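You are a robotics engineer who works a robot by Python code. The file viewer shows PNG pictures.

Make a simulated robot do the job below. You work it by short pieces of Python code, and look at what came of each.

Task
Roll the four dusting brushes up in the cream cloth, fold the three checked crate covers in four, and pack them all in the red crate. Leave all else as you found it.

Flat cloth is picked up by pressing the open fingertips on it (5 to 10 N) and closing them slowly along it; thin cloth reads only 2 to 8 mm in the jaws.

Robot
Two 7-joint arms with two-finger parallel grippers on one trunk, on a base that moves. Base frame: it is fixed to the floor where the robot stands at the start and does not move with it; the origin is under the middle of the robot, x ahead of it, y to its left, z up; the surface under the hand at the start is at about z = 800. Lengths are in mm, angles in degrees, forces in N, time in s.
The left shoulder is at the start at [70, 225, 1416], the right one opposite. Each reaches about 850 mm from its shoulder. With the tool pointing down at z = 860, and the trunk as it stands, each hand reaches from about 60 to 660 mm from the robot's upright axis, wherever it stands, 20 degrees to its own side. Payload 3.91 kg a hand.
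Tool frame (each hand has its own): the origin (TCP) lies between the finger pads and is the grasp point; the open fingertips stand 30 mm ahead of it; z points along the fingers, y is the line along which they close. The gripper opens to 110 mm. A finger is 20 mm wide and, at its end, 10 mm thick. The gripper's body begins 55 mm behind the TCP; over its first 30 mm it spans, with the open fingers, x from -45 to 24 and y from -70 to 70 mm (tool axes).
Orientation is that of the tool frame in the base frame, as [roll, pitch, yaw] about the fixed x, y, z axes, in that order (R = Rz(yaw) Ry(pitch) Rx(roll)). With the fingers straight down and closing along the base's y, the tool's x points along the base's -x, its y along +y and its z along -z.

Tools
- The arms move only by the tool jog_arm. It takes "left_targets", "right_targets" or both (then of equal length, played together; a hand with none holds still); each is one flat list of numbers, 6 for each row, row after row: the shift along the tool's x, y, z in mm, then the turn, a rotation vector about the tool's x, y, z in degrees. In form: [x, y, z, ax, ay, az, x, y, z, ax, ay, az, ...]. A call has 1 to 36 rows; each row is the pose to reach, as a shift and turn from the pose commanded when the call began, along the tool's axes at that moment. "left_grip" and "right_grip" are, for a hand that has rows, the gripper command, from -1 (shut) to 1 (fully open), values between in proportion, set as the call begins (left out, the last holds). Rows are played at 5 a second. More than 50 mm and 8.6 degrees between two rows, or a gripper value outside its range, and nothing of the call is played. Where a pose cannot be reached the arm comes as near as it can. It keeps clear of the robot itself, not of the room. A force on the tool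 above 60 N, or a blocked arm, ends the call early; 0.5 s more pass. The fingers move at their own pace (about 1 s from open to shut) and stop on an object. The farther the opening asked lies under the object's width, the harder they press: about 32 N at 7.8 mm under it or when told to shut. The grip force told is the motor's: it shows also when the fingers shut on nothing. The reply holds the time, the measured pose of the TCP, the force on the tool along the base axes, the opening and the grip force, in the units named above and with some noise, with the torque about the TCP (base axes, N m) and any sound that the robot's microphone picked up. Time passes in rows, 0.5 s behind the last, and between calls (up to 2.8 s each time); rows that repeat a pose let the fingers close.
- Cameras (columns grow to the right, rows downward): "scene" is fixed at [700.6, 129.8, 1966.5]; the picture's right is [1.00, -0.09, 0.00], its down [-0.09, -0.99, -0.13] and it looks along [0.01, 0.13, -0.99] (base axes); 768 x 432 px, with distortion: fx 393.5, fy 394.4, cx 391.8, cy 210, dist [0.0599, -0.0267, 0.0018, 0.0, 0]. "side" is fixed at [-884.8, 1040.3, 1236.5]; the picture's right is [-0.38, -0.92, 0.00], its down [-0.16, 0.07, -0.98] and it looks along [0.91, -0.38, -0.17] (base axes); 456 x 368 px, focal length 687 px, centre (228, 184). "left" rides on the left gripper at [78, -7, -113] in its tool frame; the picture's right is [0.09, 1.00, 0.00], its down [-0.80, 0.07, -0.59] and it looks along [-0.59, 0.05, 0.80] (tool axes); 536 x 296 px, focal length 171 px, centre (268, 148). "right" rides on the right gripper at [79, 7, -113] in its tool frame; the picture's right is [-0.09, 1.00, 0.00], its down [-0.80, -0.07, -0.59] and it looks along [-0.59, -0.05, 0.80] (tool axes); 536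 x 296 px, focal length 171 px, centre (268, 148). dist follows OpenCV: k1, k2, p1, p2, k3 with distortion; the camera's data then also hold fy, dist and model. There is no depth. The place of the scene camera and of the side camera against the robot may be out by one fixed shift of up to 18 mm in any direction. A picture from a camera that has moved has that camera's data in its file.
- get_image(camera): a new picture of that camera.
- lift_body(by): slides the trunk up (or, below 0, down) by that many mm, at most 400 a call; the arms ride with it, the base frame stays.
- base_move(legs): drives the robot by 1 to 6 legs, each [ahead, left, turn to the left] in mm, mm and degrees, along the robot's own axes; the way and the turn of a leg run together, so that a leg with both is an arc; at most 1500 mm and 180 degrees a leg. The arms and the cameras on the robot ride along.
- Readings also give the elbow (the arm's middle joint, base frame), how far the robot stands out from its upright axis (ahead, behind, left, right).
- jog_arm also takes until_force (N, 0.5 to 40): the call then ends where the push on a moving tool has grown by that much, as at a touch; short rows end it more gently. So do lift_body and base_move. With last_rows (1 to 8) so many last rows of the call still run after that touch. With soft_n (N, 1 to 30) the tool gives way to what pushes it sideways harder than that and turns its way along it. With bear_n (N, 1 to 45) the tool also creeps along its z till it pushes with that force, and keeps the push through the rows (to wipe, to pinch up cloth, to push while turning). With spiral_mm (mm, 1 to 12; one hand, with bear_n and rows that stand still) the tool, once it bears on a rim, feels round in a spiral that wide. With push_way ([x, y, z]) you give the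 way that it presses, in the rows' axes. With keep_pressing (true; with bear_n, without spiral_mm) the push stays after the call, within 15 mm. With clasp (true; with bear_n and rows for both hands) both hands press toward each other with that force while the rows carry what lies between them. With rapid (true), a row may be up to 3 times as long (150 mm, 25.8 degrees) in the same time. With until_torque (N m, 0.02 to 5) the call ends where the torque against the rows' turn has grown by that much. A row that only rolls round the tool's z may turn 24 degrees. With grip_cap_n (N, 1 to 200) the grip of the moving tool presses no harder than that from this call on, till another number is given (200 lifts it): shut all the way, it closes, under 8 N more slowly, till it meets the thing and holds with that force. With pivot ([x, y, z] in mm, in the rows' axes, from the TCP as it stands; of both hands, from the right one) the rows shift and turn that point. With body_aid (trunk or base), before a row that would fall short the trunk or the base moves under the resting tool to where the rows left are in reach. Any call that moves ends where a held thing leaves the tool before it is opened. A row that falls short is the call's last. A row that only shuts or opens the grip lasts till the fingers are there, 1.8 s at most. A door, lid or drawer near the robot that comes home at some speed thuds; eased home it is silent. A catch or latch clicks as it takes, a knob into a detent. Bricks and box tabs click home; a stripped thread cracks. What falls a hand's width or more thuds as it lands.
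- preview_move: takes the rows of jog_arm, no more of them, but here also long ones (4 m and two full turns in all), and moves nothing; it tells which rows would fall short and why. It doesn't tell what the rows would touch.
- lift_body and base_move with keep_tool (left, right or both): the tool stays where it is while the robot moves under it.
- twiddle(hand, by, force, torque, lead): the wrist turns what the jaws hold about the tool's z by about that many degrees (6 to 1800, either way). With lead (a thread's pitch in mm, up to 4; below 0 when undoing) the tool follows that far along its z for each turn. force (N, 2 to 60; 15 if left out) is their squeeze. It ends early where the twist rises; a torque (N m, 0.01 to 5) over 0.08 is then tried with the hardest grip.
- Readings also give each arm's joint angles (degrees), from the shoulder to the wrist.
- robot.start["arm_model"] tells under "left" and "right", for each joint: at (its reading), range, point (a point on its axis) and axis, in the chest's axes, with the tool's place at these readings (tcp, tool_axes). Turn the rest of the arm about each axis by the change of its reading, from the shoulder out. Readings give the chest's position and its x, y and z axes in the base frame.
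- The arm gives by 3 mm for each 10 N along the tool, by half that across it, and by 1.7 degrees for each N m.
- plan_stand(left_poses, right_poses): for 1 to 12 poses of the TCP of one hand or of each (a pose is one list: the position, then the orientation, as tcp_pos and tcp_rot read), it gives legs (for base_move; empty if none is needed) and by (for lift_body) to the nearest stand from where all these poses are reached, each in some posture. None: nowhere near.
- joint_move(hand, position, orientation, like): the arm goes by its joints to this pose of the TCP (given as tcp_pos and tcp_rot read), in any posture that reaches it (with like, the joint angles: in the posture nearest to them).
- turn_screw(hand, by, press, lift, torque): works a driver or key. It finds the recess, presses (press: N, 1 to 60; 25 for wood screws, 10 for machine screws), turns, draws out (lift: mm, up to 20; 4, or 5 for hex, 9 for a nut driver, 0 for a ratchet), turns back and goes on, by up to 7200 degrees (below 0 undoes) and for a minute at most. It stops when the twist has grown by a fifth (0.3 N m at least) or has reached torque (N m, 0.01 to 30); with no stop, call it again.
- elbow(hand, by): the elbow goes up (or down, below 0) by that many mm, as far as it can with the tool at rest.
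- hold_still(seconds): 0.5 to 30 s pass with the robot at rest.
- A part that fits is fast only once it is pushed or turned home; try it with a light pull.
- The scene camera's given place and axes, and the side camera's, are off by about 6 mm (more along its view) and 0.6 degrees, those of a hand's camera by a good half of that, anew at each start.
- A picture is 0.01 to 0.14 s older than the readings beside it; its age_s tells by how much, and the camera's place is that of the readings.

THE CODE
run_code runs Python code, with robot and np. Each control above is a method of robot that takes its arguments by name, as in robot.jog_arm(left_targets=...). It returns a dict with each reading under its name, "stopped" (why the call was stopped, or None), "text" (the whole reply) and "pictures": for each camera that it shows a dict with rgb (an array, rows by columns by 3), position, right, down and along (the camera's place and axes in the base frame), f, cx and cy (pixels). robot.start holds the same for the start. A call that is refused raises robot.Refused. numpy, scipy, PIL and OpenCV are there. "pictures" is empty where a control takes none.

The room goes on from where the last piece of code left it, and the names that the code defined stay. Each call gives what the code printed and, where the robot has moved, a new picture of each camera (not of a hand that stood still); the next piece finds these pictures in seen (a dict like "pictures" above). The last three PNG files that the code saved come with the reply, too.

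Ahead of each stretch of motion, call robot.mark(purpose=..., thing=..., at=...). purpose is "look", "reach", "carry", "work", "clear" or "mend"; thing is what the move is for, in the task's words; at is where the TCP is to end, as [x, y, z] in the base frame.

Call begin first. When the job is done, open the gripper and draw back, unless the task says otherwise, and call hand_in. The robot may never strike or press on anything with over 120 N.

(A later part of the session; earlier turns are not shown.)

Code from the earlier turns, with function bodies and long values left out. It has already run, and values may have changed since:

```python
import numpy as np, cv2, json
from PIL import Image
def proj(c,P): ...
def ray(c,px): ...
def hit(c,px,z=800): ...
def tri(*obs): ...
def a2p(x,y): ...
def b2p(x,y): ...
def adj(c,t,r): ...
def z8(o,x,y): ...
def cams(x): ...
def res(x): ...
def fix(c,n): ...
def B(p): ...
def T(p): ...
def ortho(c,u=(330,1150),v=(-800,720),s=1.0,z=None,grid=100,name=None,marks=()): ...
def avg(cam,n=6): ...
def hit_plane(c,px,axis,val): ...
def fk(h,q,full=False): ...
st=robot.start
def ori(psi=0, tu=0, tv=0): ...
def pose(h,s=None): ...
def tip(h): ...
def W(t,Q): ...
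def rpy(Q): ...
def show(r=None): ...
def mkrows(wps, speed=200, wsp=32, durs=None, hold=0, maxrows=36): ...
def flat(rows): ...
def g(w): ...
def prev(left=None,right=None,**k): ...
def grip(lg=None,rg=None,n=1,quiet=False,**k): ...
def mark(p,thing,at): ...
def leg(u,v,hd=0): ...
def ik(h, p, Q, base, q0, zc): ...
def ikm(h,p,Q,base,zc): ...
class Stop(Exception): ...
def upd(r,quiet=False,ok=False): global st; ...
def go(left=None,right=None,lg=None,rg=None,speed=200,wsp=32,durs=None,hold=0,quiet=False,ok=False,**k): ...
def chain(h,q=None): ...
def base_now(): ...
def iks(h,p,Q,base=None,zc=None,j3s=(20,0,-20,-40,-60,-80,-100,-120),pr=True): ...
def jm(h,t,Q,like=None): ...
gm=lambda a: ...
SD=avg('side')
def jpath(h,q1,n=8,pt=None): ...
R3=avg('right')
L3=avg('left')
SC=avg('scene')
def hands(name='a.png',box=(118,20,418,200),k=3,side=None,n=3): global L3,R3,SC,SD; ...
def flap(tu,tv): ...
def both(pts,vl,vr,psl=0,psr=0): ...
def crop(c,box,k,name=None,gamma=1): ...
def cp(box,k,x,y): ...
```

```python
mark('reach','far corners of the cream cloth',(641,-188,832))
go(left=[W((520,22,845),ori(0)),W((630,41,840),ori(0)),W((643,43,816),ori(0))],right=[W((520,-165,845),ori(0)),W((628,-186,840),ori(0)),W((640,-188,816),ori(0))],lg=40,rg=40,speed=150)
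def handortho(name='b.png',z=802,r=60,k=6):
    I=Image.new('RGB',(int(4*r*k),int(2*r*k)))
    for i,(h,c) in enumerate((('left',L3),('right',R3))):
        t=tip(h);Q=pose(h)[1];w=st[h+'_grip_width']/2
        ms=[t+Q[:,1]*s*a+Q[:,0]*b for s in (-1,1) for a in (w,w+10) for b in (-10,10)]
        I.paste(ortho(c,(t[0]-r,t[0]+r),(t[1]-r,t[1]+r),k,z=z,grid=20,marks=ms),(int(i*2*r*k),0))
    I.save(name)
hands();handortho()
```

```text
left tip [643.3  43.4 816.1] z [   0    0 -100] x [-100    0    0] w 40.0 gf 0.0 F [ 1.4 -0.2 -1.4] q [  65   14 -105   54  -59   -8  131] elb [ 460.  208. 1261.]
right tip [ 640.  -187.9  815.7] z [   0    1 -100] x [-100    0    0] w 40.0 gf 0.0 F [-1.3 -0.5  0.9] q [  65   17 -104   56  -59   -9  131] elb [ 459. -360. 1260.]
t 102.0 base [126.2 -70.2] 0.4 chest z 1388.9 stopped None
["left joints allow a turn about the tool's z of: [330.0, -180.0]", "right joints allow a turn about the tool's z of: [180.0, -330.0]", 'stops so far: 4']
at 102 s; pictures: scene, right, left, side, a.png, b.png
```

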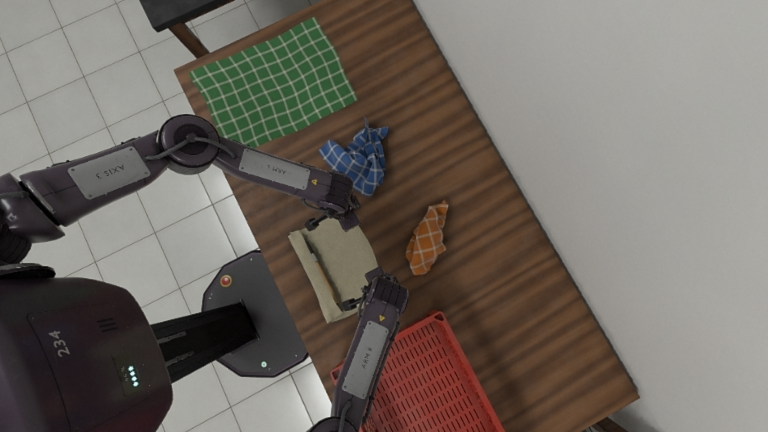

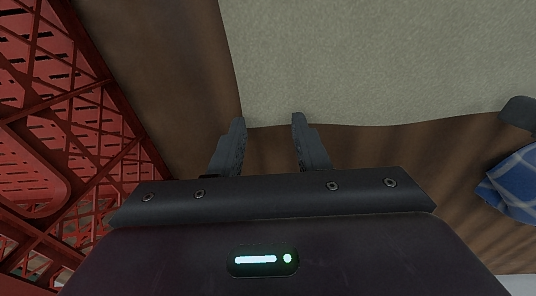

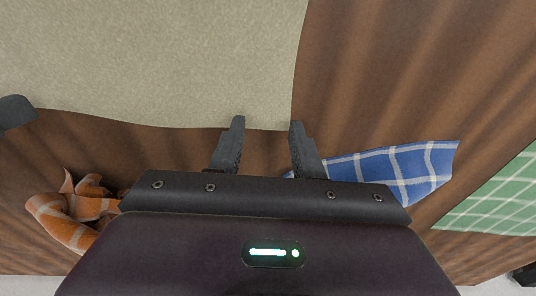

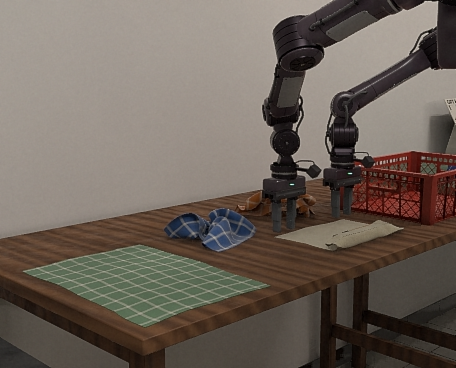

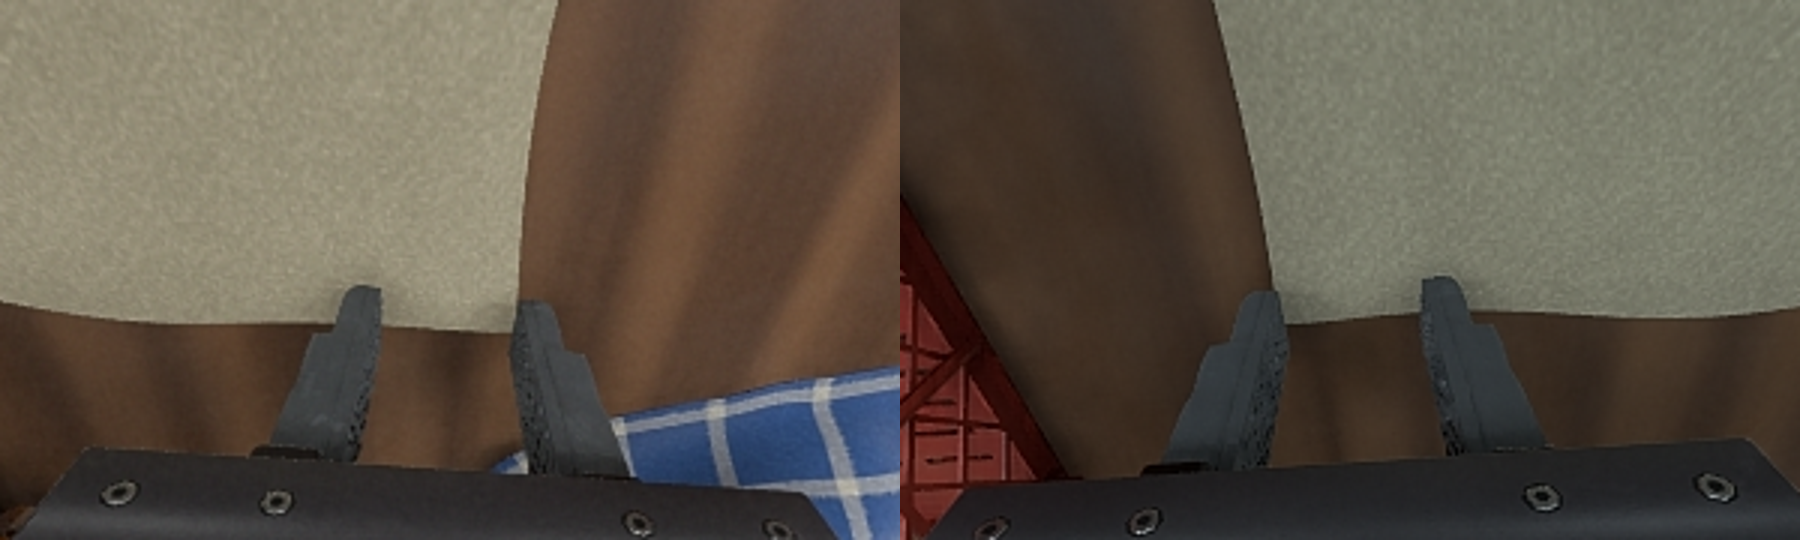

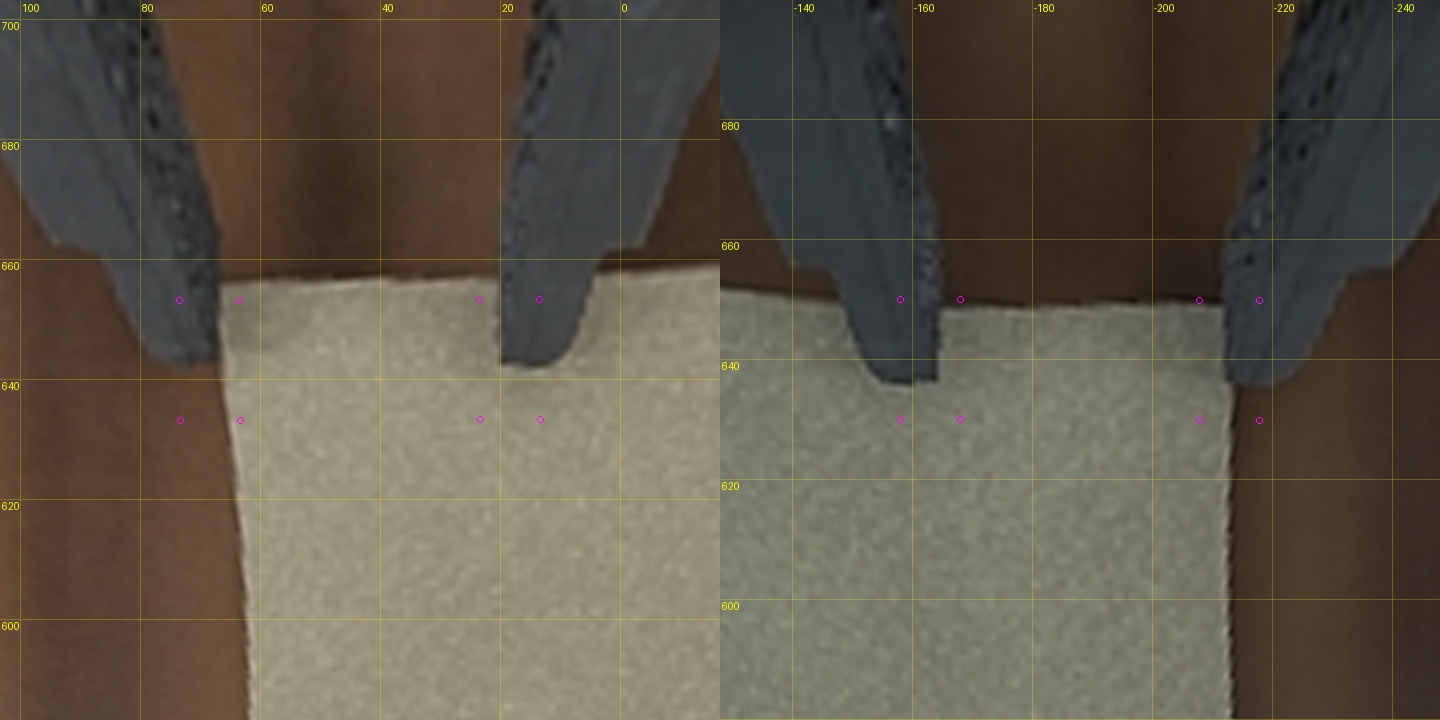

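```python
def pinch(left=None,right=None,n=7,bear=7,cap=25,prof=(.25,.5,.75,1,1,1,1)):
    # left/right: table-frame shift of the hand while the fingers shut
    a={}
    for h,s in (('left',left),('right',right)):
        if s is None:continue
        d=np.array([s[0],s[1],0.])@pose(h)[1]
        a[h+'_targets']=[float(round(x,2)) for f in prof for x in np.r_[d*f,0,0,0]];a[h+'_grip']=-1.
    return upd(robot.jog_arm(**a,bear_n=bear,grip_cap_n=cap))
go(left=[W((647,40,799.8),ori(0))],right=[W((641,-187,799.3),ori(0))],speed=35)
mark('work','pinch the far corners of the cream cloth',(641,-169,831))
pinch((0,-18),(0,18))
hands(side=(260,190,456,275))
```

```text
left tip [647.   39.6 801.9] z [   0    0 -100] x [-100    0    0] w 40.0 gf 0.1 F [1.7 0.3 7. ] q [  64   11 -106   48  -57   -6  129] elb [ 458.  194. 1252.]
right tip [ 641.6 -187.2  801.1] z [   0    1 -100] x [-100    0    0] w 40.0 gf 0.1 F [ 0.6 -0.   5.2] q [  63   14 -104   52  -57   -8  129] elb [ 457. -349. 1251.]
t 103.2 base [126.2 -70.1] 0.4 chest z 1389.1 stopped None
["left joints allow a turn about the tool's z of: [330.0, -170.0]", "right joints allow a turn about the tool's z of: [180.0, -330.0]", 'stops so far: 4']
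left tip [648.3  21.8 802. ] z [   1    0 -100] x [-100    0   -1] w 2.0 gf 26.8 F [1.8 2.1 6.9] q [  63    8 -105   45  -58   -7  129] elb [ 459.  179. 1250.]
right tip [ 641.5 -168.3  801.1] z [   0    0 -100] x [-100    0    0] w 2.0 gf 31.6 F [ 0.6 -2.2  6.4] q [  63   11 -104   49  -58   -8  129] elb [ 459. -332. 1248.]
t 105.0 base [126.2 -70.2] 0.4 chest z 1388.9 stopped None
["left joints allow a turn about the tool's z of: [330.0, -160.0]", "right joints allow a turn about the tool's z of: [170.0, -330.0]", 'stops so far: 4']
at 105 s; pictures: scene, right, left, side, a.png
```

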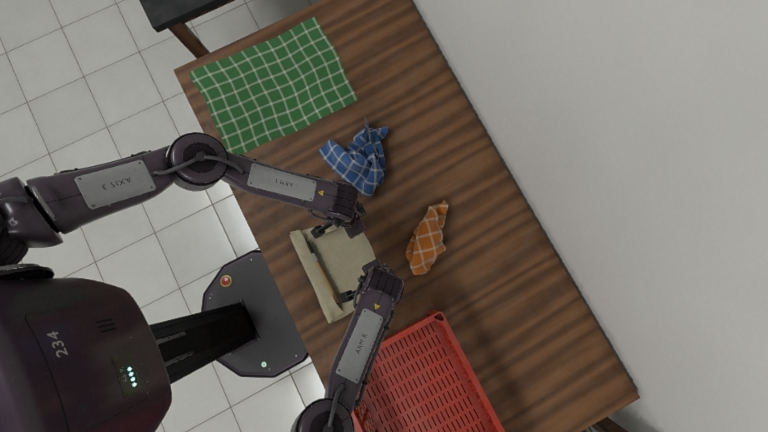

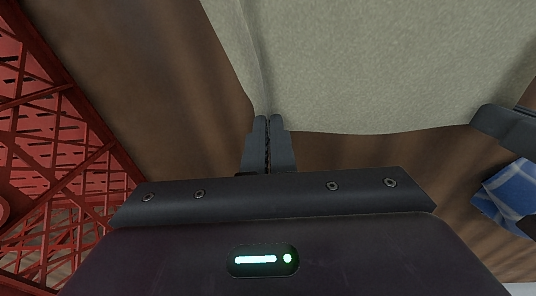

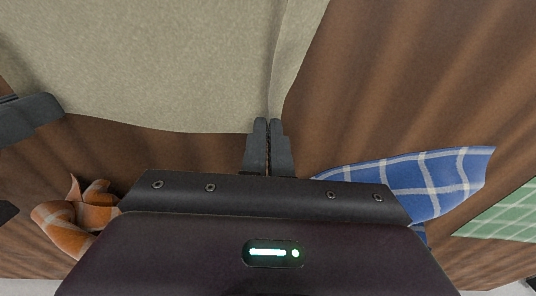

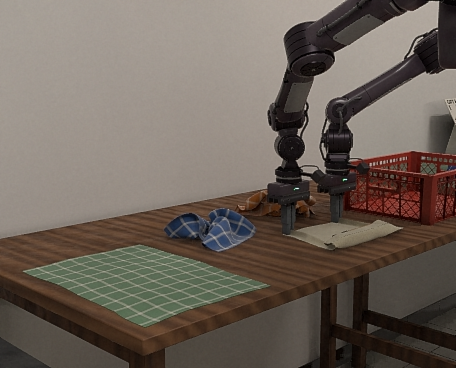

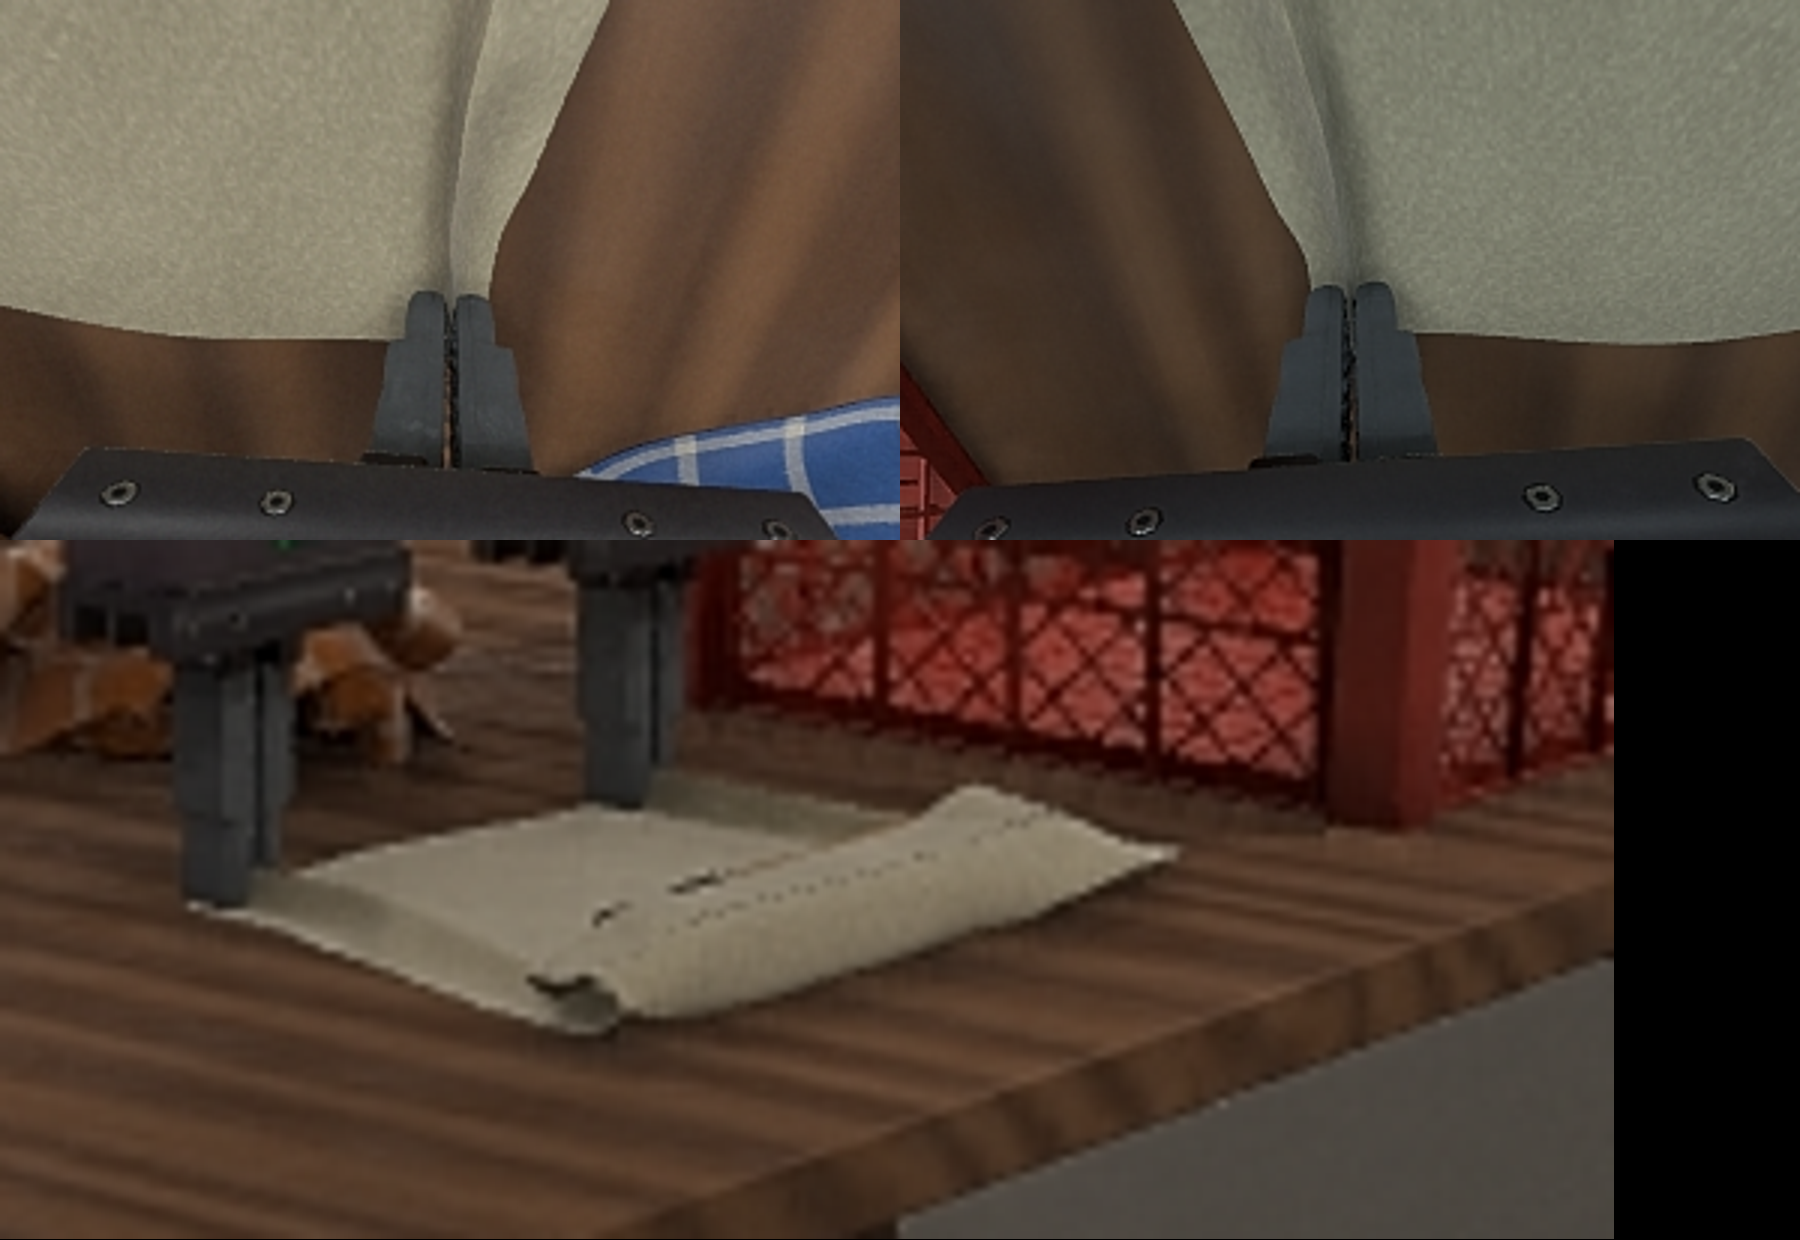

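```python
mark('work','roll the cream cloth round the brushes',(415,-168,845))
pl=[(634,848,20),(584,897,38),(514,912,46),(462,876,48),(438,826,45)]
Lw=[W((p[0]+3,22,p[1]+2),ori(0,p[2])) for p in pl];Rw=[W((p[0]-1,-168.5,p[1]+2),ori(0,p[2])) for p in pl]
go(Lw,Rw,speed=100,wsp=30)
hands(side=(280,160,456,275))
ortho(SC,(380,620),(-260,120),4,grid=50,name='b.png')
```

```text
left tip [439.   21.3 826.4] z [ 70   0 -71] x [-71   0 -70] w 2.0 gf 26.7 F [ 2.7 -0.1 -0.5] q [  64    9 -147  104  -28  -82  173] elb [ 453.  192. 1242.]
right tip [ 436.1 -166.9  827.1] z [ 70  -1 -71] x [-71   0 -70] w 2.0 gf 31.9 F [1.2 0.1 1.1] q [  63   10 -147  105  -28  -84  173] elb [ 454. -334. 1240.]
t 109.2 base [126.2 -70.2] 0.4 chest z 1388.4 stopped None
["left joints allow a turn about the tool's z of: [360.0, 0.0]", "right joints allow a turn about the tool's z of: [0.0, -360.0]", 'stops so far: 4']
at 110 s; pictures: scene, right, left, side, a.png, b.png
```

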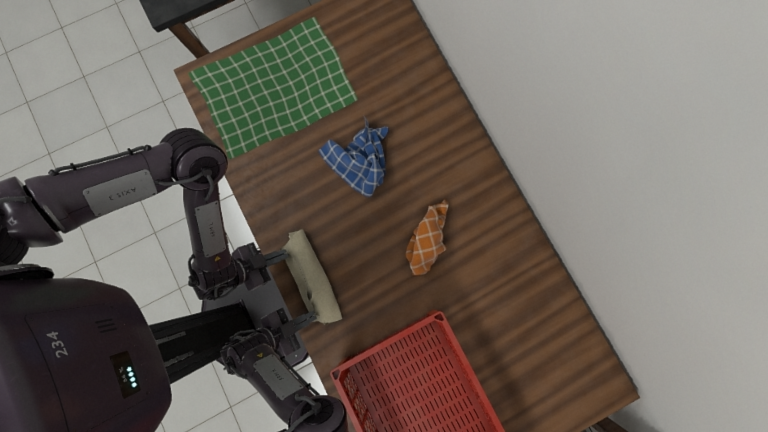

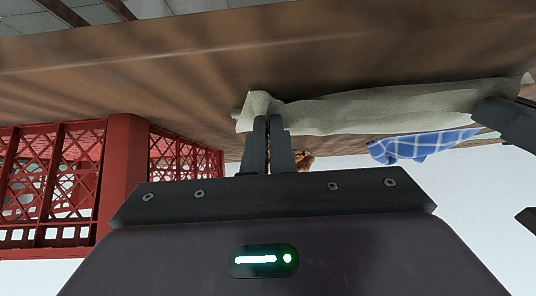

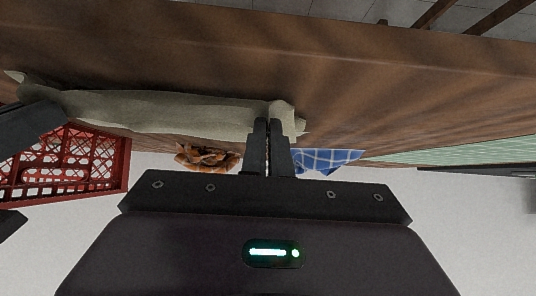

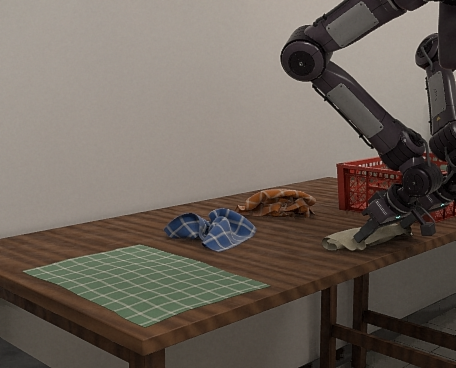

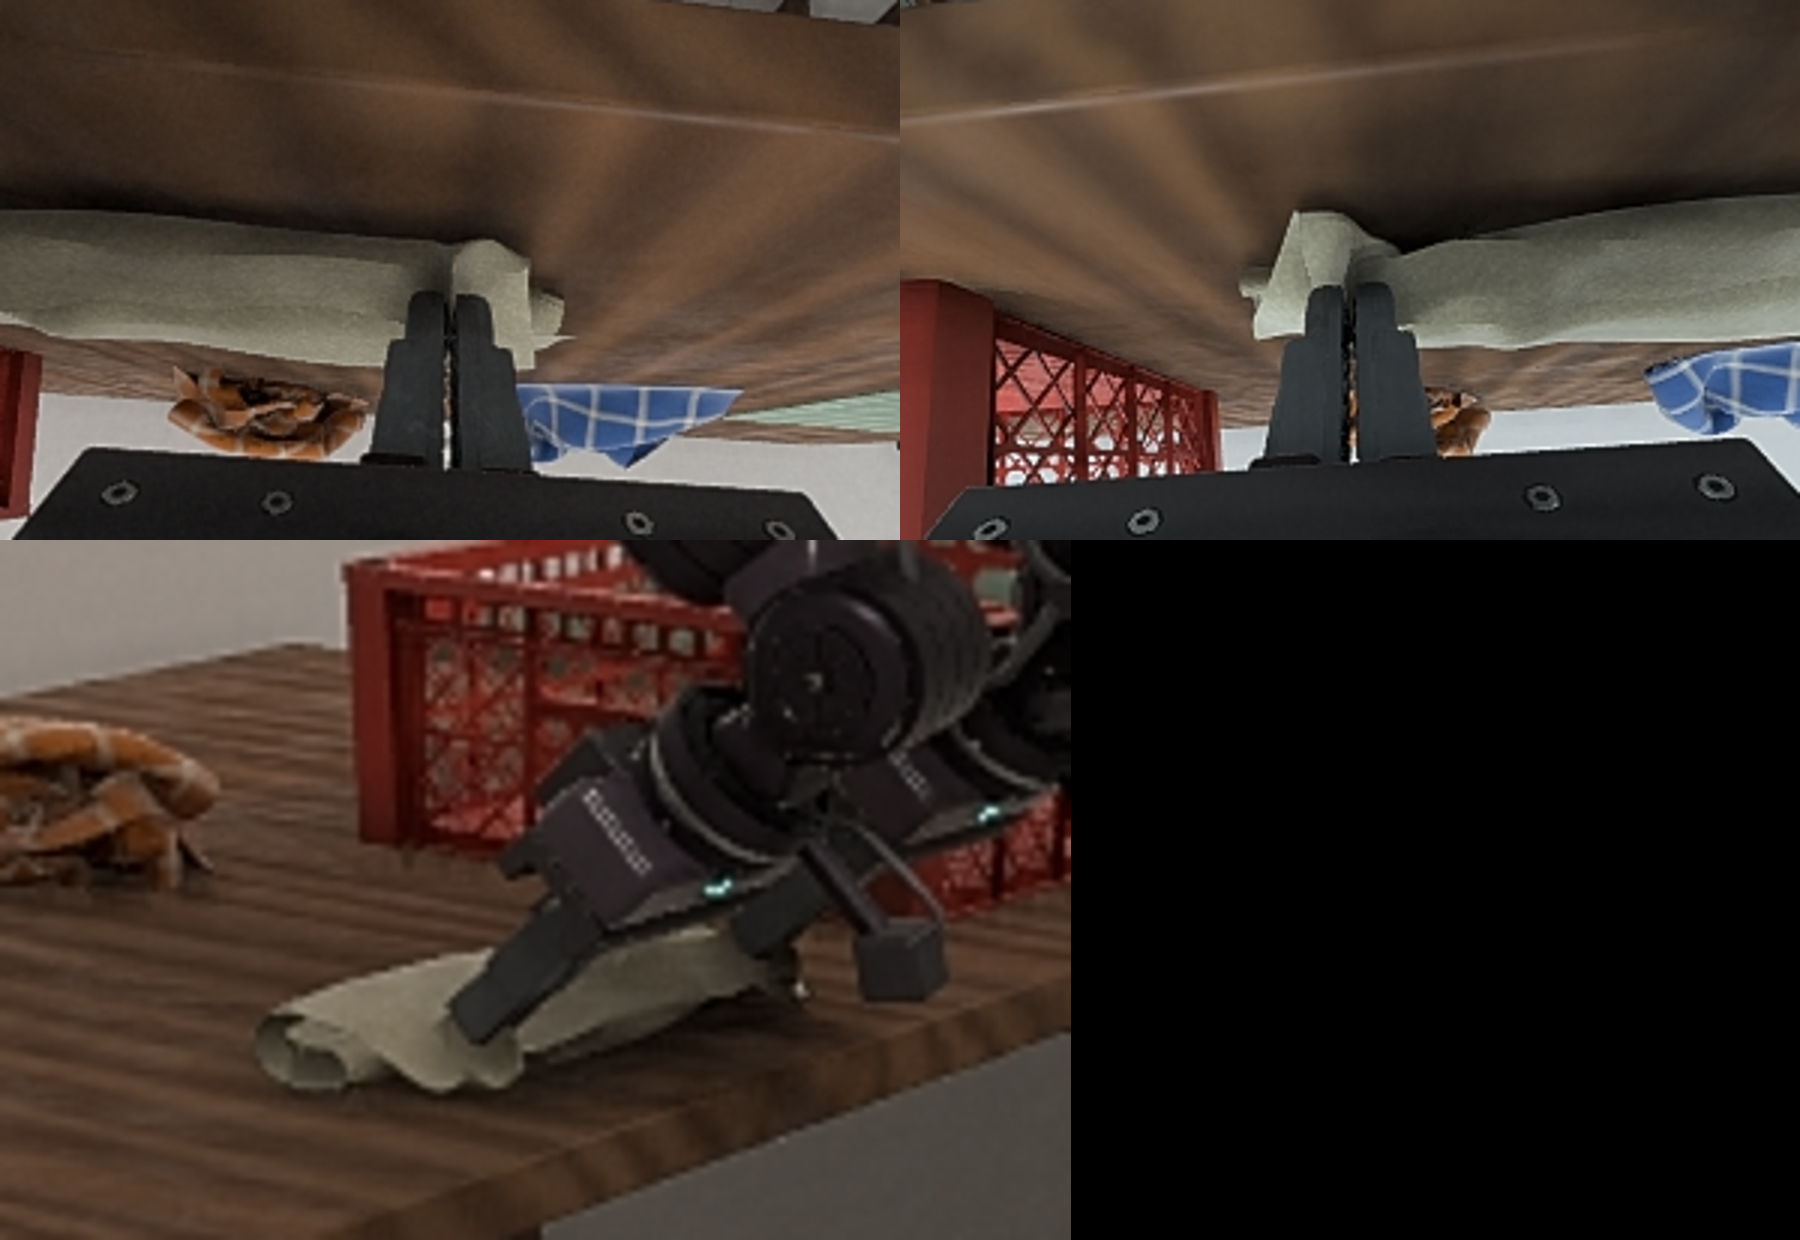

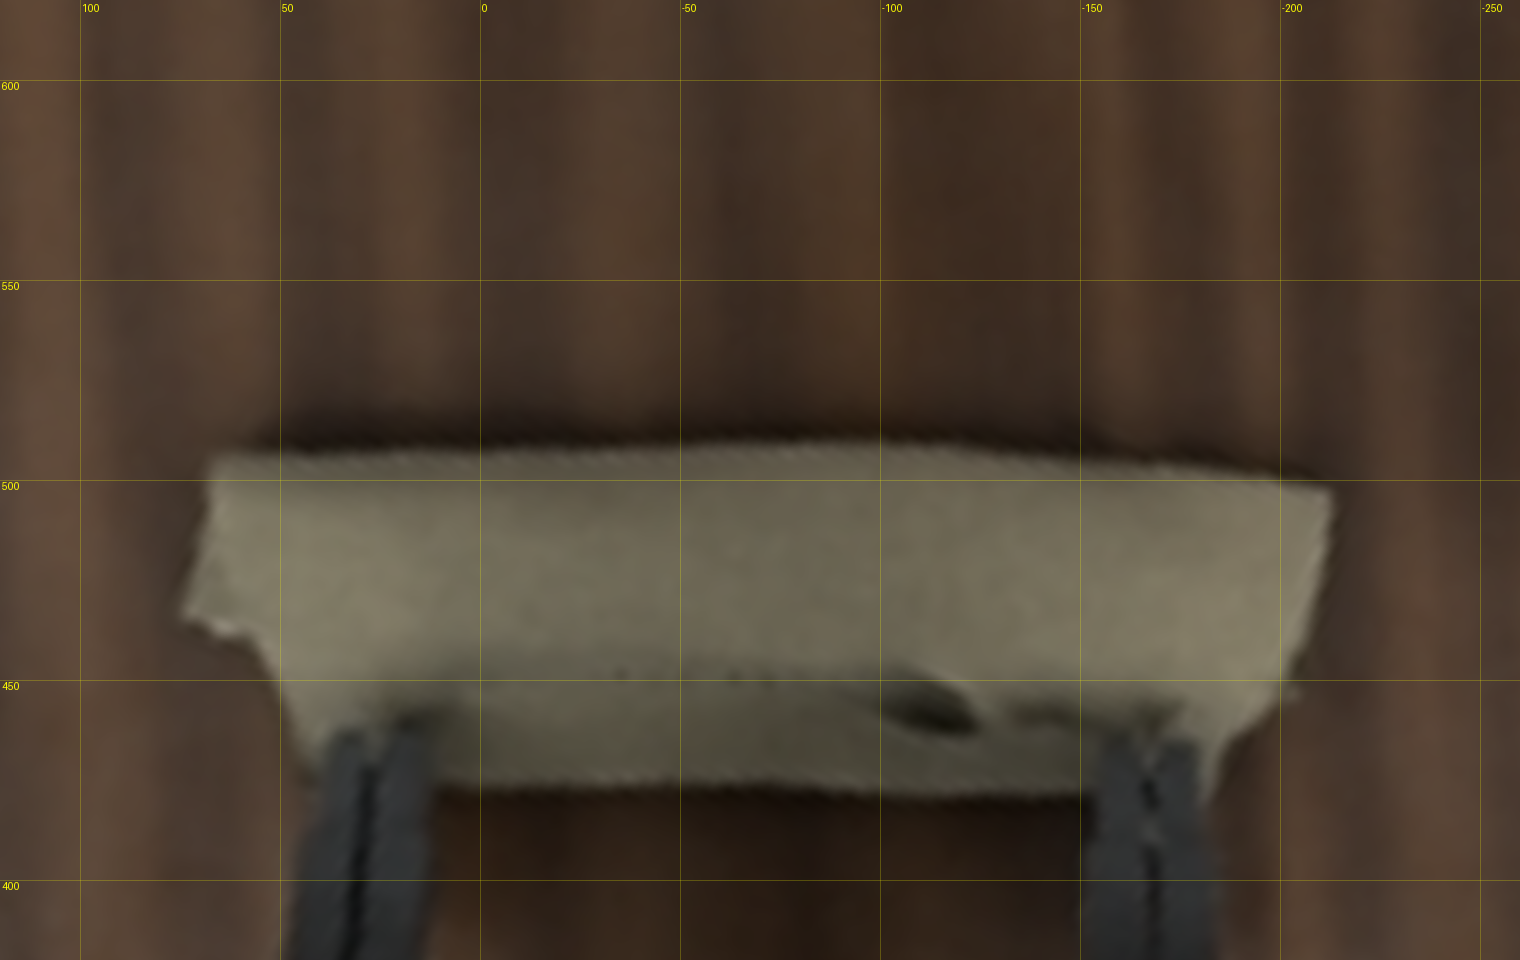

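```python
for tu in (65,75,85):
    print(tu);prev([W((430,22,826),ori(0,tu))],[W((428,-168,826),ori(0,tu))],wsp=25)
iks('left',*W((430,22,826),ori(0,80)),j3s=(-140,-120,-100,-80,-60,-40));
```

```text
65
6 rows: left hand would fall short: row 2, 3, 4, 5, 6 (row 2: joint 3, 7 at its end (1 is at the shoulder); short by 5.0 mm and 5.0 degrees; another posture of the arm reaches the last pose; with body_aid the robot looks for a place from which the rows are in reach)
right hand would fall short: row 1, 2, 3, 4, 5, 6 (row 1: joint 3, 7 at its end (1 is at the shoulder); short by 4.0 mm and 3.0 degrees; another posture of the arm reaches the last pose; with body_aid the robot looks for a place from which the rows are in reach)
75
8 rows: left hand would fall short: row 2, 3, 4, 5, 6, 7, 8 (row 2: joint 3, 7 at its end (1 is at the shoulder); short by 5.0 mm and 5.0 degrees; another posture of the arm reaches the last pose; with body_aid the robot looks for a place from which the rows are in reach)
right hand would fall short: row 1, 2, 3, 4, 5, 6, 7, 8 (row 1: joint 3, 7 at its end (1 is at the shoulder); short by 3.0 mm and 3.0 degrees; another posture of the arm reaches the last pose; with body_aid the robot looks for a place from which the rows are in reach)
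85
10 rows: left hand would fall short: row 2, 3, 4, 5, 6, 7, 8, 9, 10 (row 2: joint 3, 7 at its end (1 is at the shoulder); short by 5.0 mm and 5.0 degrees; another posture of the arm reaches the last pose; with body_aid the robot looks for a place from which the rows are in reach)
right hand would fall short: row 1, 2, 3, 4, 5, 6, 7, 8, 9, 10 (row 1: joint 3, 7 at its end (1 is at the shoulder); short by 3.0 mm and 3.0 degrees; another posture of the arm reaches the last pose; with body_aid the robot looks for a place from which the rows are in reach)
   [  38.   -2. -146.   69.  -54. -114. -156.] 22.2 [ 365.  135. 1143.]
   [  35.   -1. -140.   65.  -65. -114. -149.] 51.6 [ 356.  135. 1136.]
   [ -6.  17. -90.  62.  83.  -3.  45.] 27.1 [ 166.  223. 1098.]
   [-11.  13. -80.  60.  82.   6.  44.] 0.0 [ 140.  204. 1098.]
   [-22.  11. -60.  65.  68.  22.  34.] 0.0 [  95.  193. 1108.]
   [-32.   5. -40.  72.  48.  35.  20.] 0.0 [  50.  166. 1126.]
at 110 s; pictures: scene, side
```

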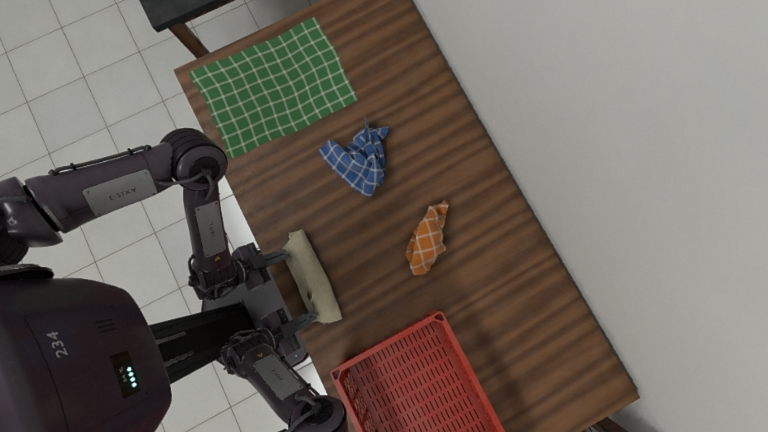

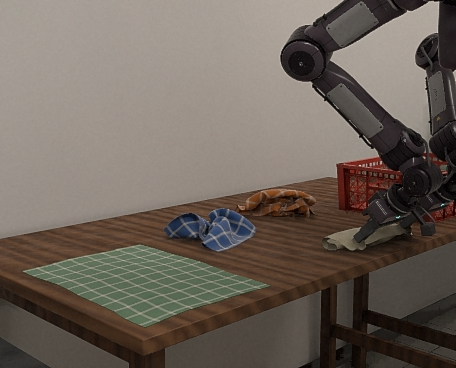

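```python
go([W((428,22,820),ori(0,41))],[W((425,-168,820),ori(0,41))],speed=40,quiet=True)
mark('clear','cream cloth',(440,-140,900))
grip(lg=30,rg=30,quiet=True)
go([W((412,22,840),ori(0,34)),W((425,14,868),ori(-35,12)),W((445,-2,868),ori(-90))],[W((409,-168,840),ori(0,34)),W((425,-158,868),ori(35,12)),W((445,-142,868),ori(90))],lg=70,rg=70,speed=120,wsp=40)
hands(box=(118,0,418,190),side=(290,190,430,275))
ortho(SC,(380,620),(-260,120),4,grid=50,name='b.png')
```

```text
Traceback (most recent call last):
  File "code52", line 2, in <module>
    go([W((428,22,820),ori(0,41))],[W((425,-168,820),ori(0,41))],speed=40,quiet=True)
    ~~^^^^^^^^^^^^^^^^^^^^^^^^^^^^^^^^^^^^^^^^^^^^^^^^^^^^^^^^^^^^^^^^^^^^^^^^^^^^^^^
  File "code13", line 12, in go
    if 'every row is in reach' not in pv['text']: raise Stop('preview: '+pv['text'])
                                                  ^^^^^^^^^^^^^^^^^^^^^^^^^^^^^^^^^^
Stop: preview: right hand would fall short: row 2, 3 (row 2: joint 3, 7 at its end (1 is at the shoulder); short by 6.0 mm and 2.0 degrees; another posture of the arm reaches the last pose; with body_aid the robot looks for a place from which the rows are in reach)
at 110 s; pictures: scene, side
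```

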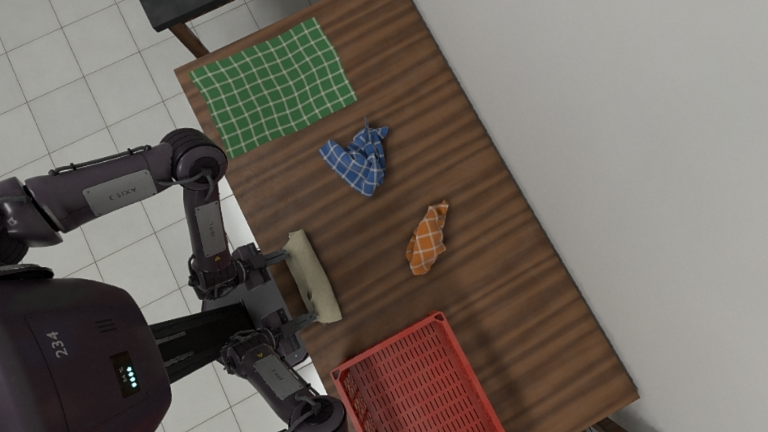

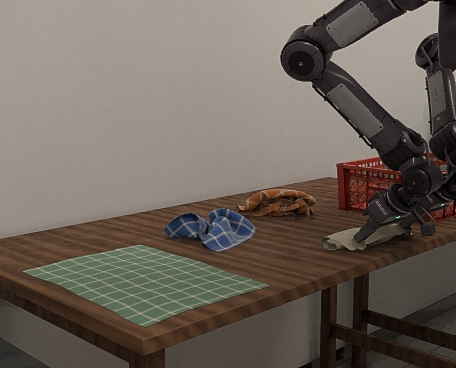

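```python
mark('clear','cream cloth',(445,-142,898))
grip(lg=30,rg=30,quiet=True)
go([W((422,23,846),ori(-10,30)),W((428,14,868),ori(-45,12)),W((445,-2,868),ori(-90))],[W((419,-168,846),ori(10,30)),W((428,-158,868),ori(45,12)),W((445,-142,868),ori(90))],speed=120,wsp=40)
hands(box=(118,0,418,190),side=(290,190,430,275))
ortho(SC,(380,620),(-260,120),4,grid=50,name='b.png')
```

```text
left tip [445.4  -1.3 867.5] z [   1    0 -100] x [  1 100   0] w 29.9 gf 0.2 F [ 0.7  0.8 -2.7] q [  79   18 -125  105  -54  -20   83] elb [ 475.  237. 1322.]
right tip [ 445.  -144.4  867.5] z [   1    0 -100] x [   1 -100    0] w 29.9 gf 0.0 F [-1.7 -0.4 -0.8] q [  79   20 -126  106  -54  -21   83] elb [ 476. -382. 1323.]
t 114.1 base [126.2 -70.2] 0.4 chest z 1388.8 stopped None
["left joints allow a turn about the tool's z of: [270.0, -100.0]", "right joints allow a turn about the tool's z of: [100.0, -260.0]", 'stops so far: 4']
at 114 s; pictures: scene, right, left, side, a.png, b.png
```

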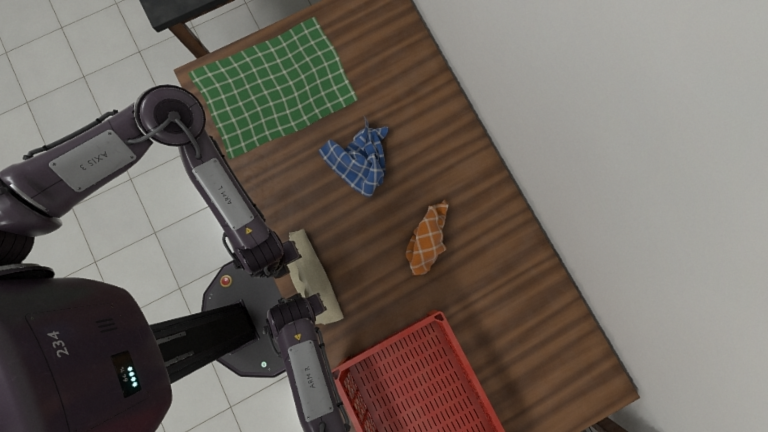

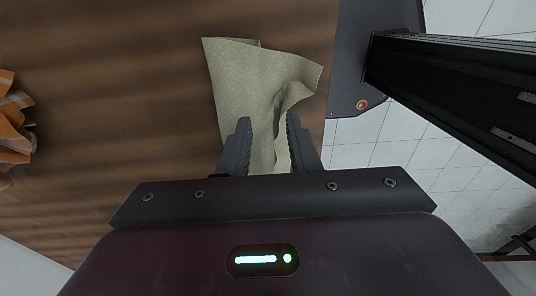

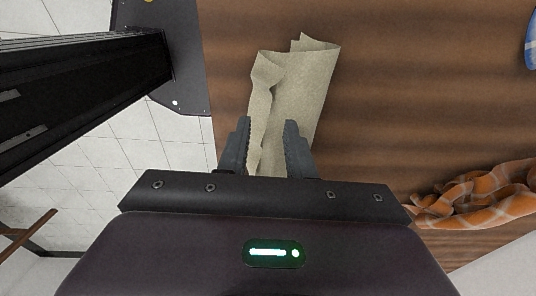

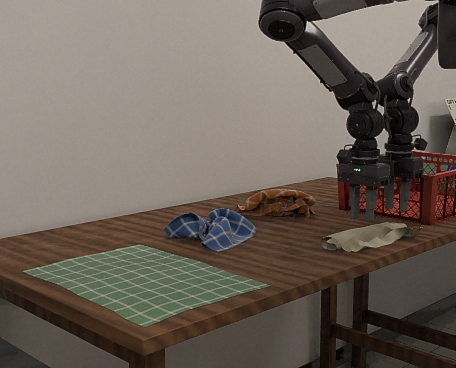

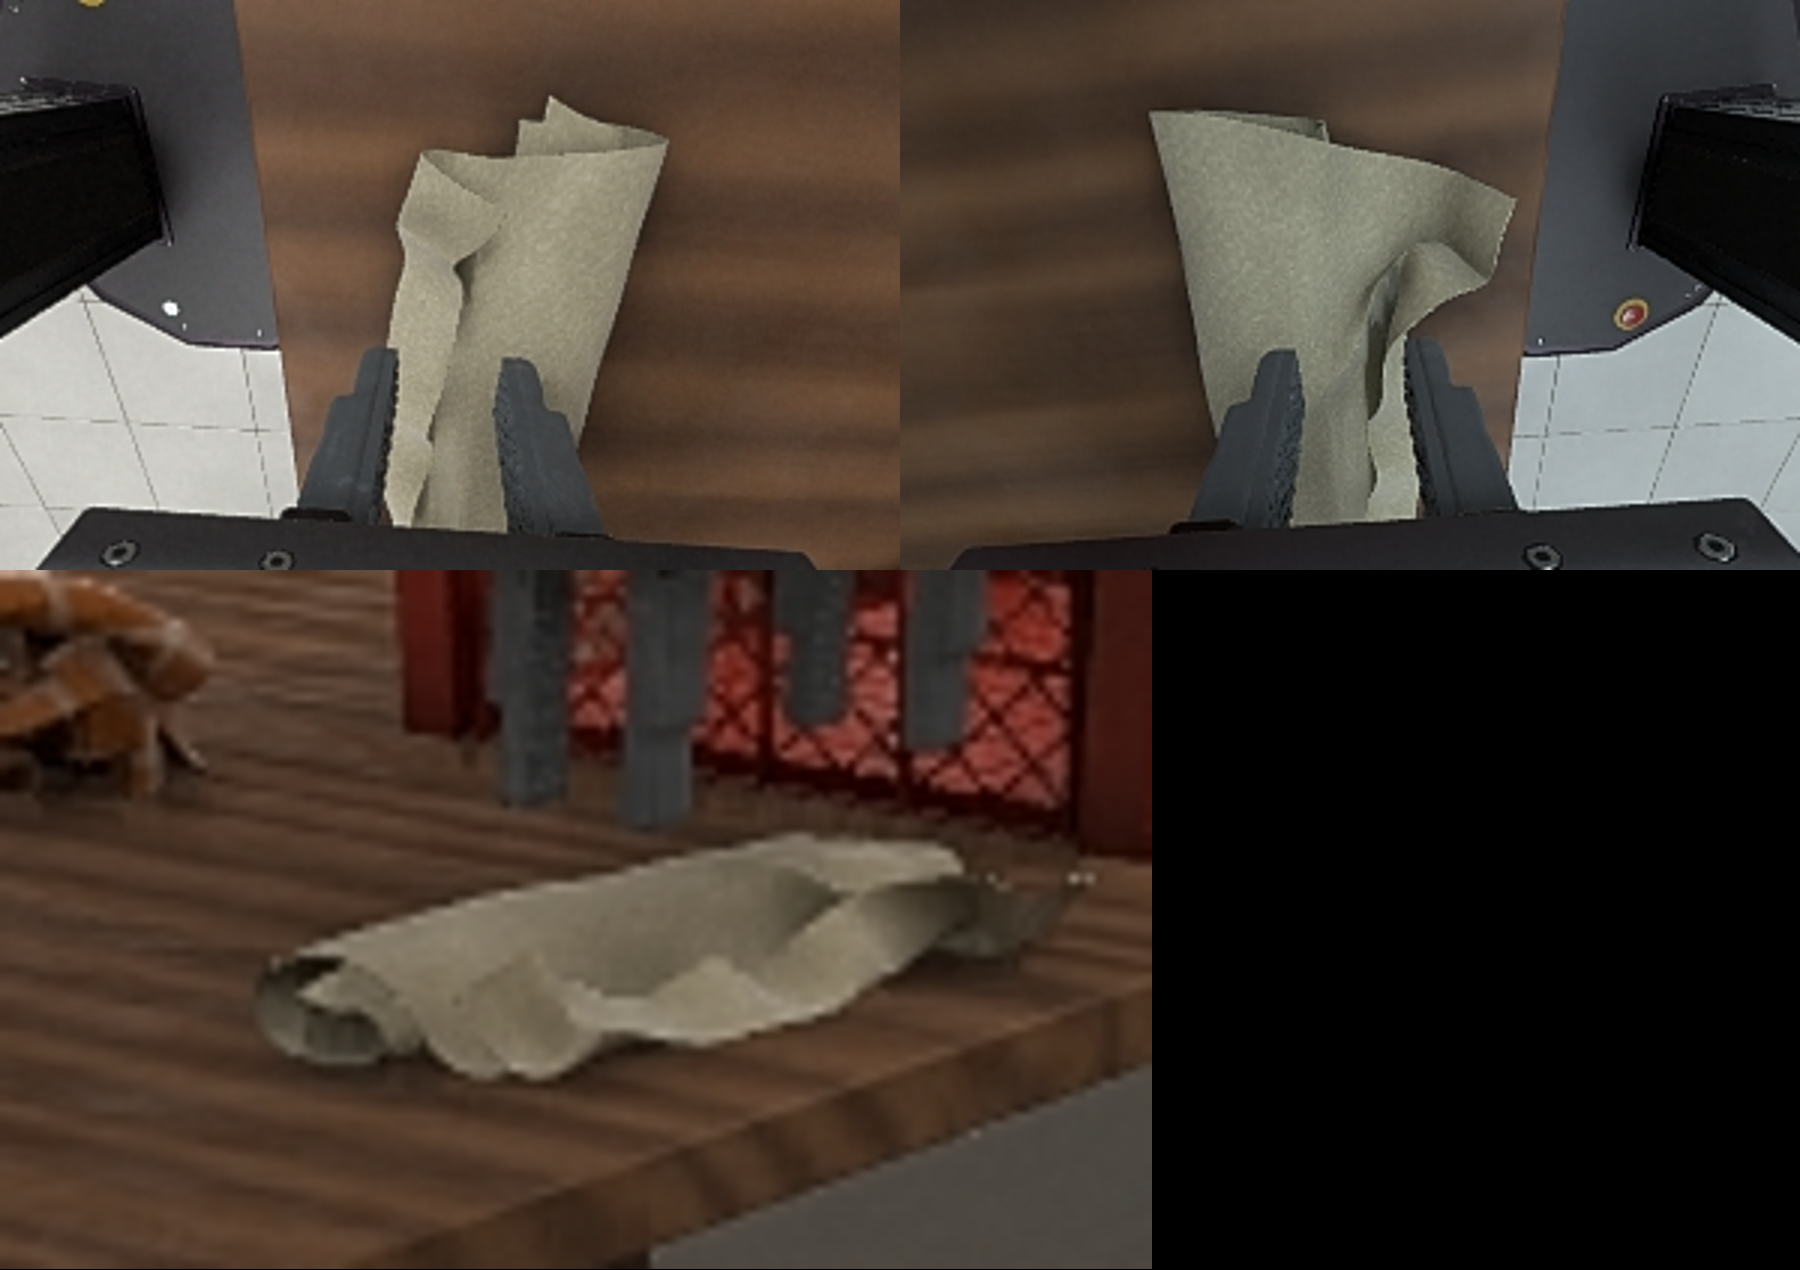

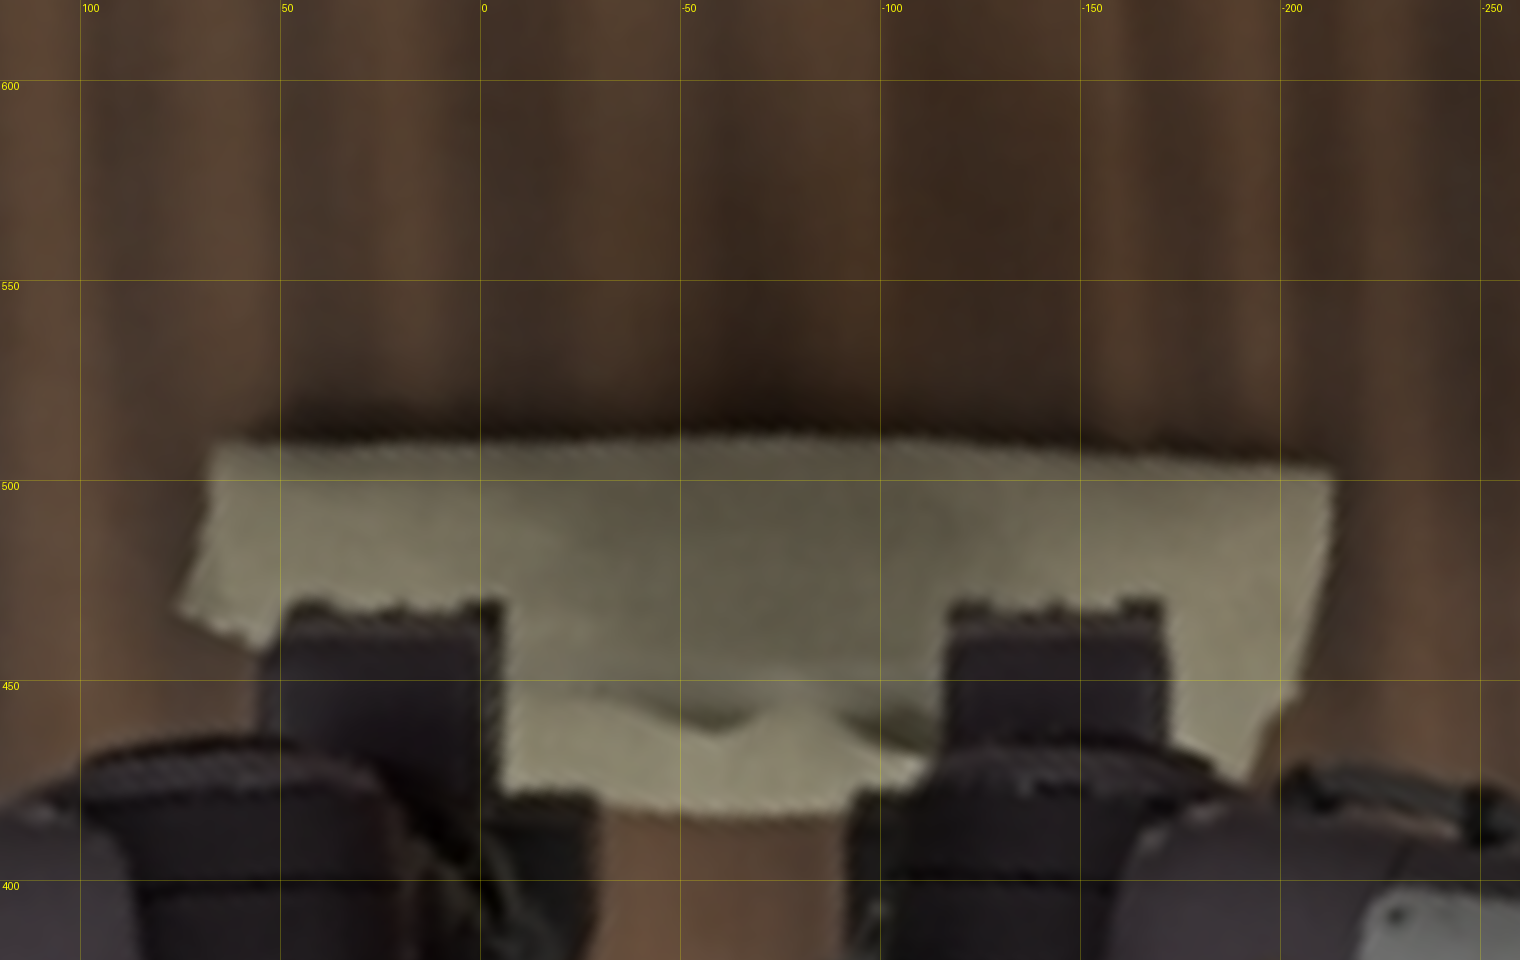

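```python
hands(n=6)
I=Image.new('RGB',(1800,1300))
I.paste(ortho(L3,(390,520),(-130,90),4,z=822,grid=20),(0,0));I.paste(ortho(R3,(390,520),(-230,-10),4,z=822,grid=20),(900,0))
I.paste(crop(SD,(310,210,430,260),15,gamma=.8),(0,540));I.save('a.png')
# hem edge heights: side camera rays cut at u=440
for px in [(535,955),(600,1000),(720,960),(775,975),(850,892),(960,875)]:
    p=(290+px[0]/8.235,190+(px[1]-570)/8.235);print(px,hit_plane(SD,p,0,440))
```

```text
(535, 955) [440.  30. 833.]
(600, 1000) [440.   -1.9 814.4]
(720, 960) [440.  -61.2 815.1]
(775, 975) [440.  -90.1 805.4]
(850, 892) [ 440.  -128.5  823.5]
(960, 875) [ 440.  -189.4  818.3]
at 114 s; pictures: a.png
```

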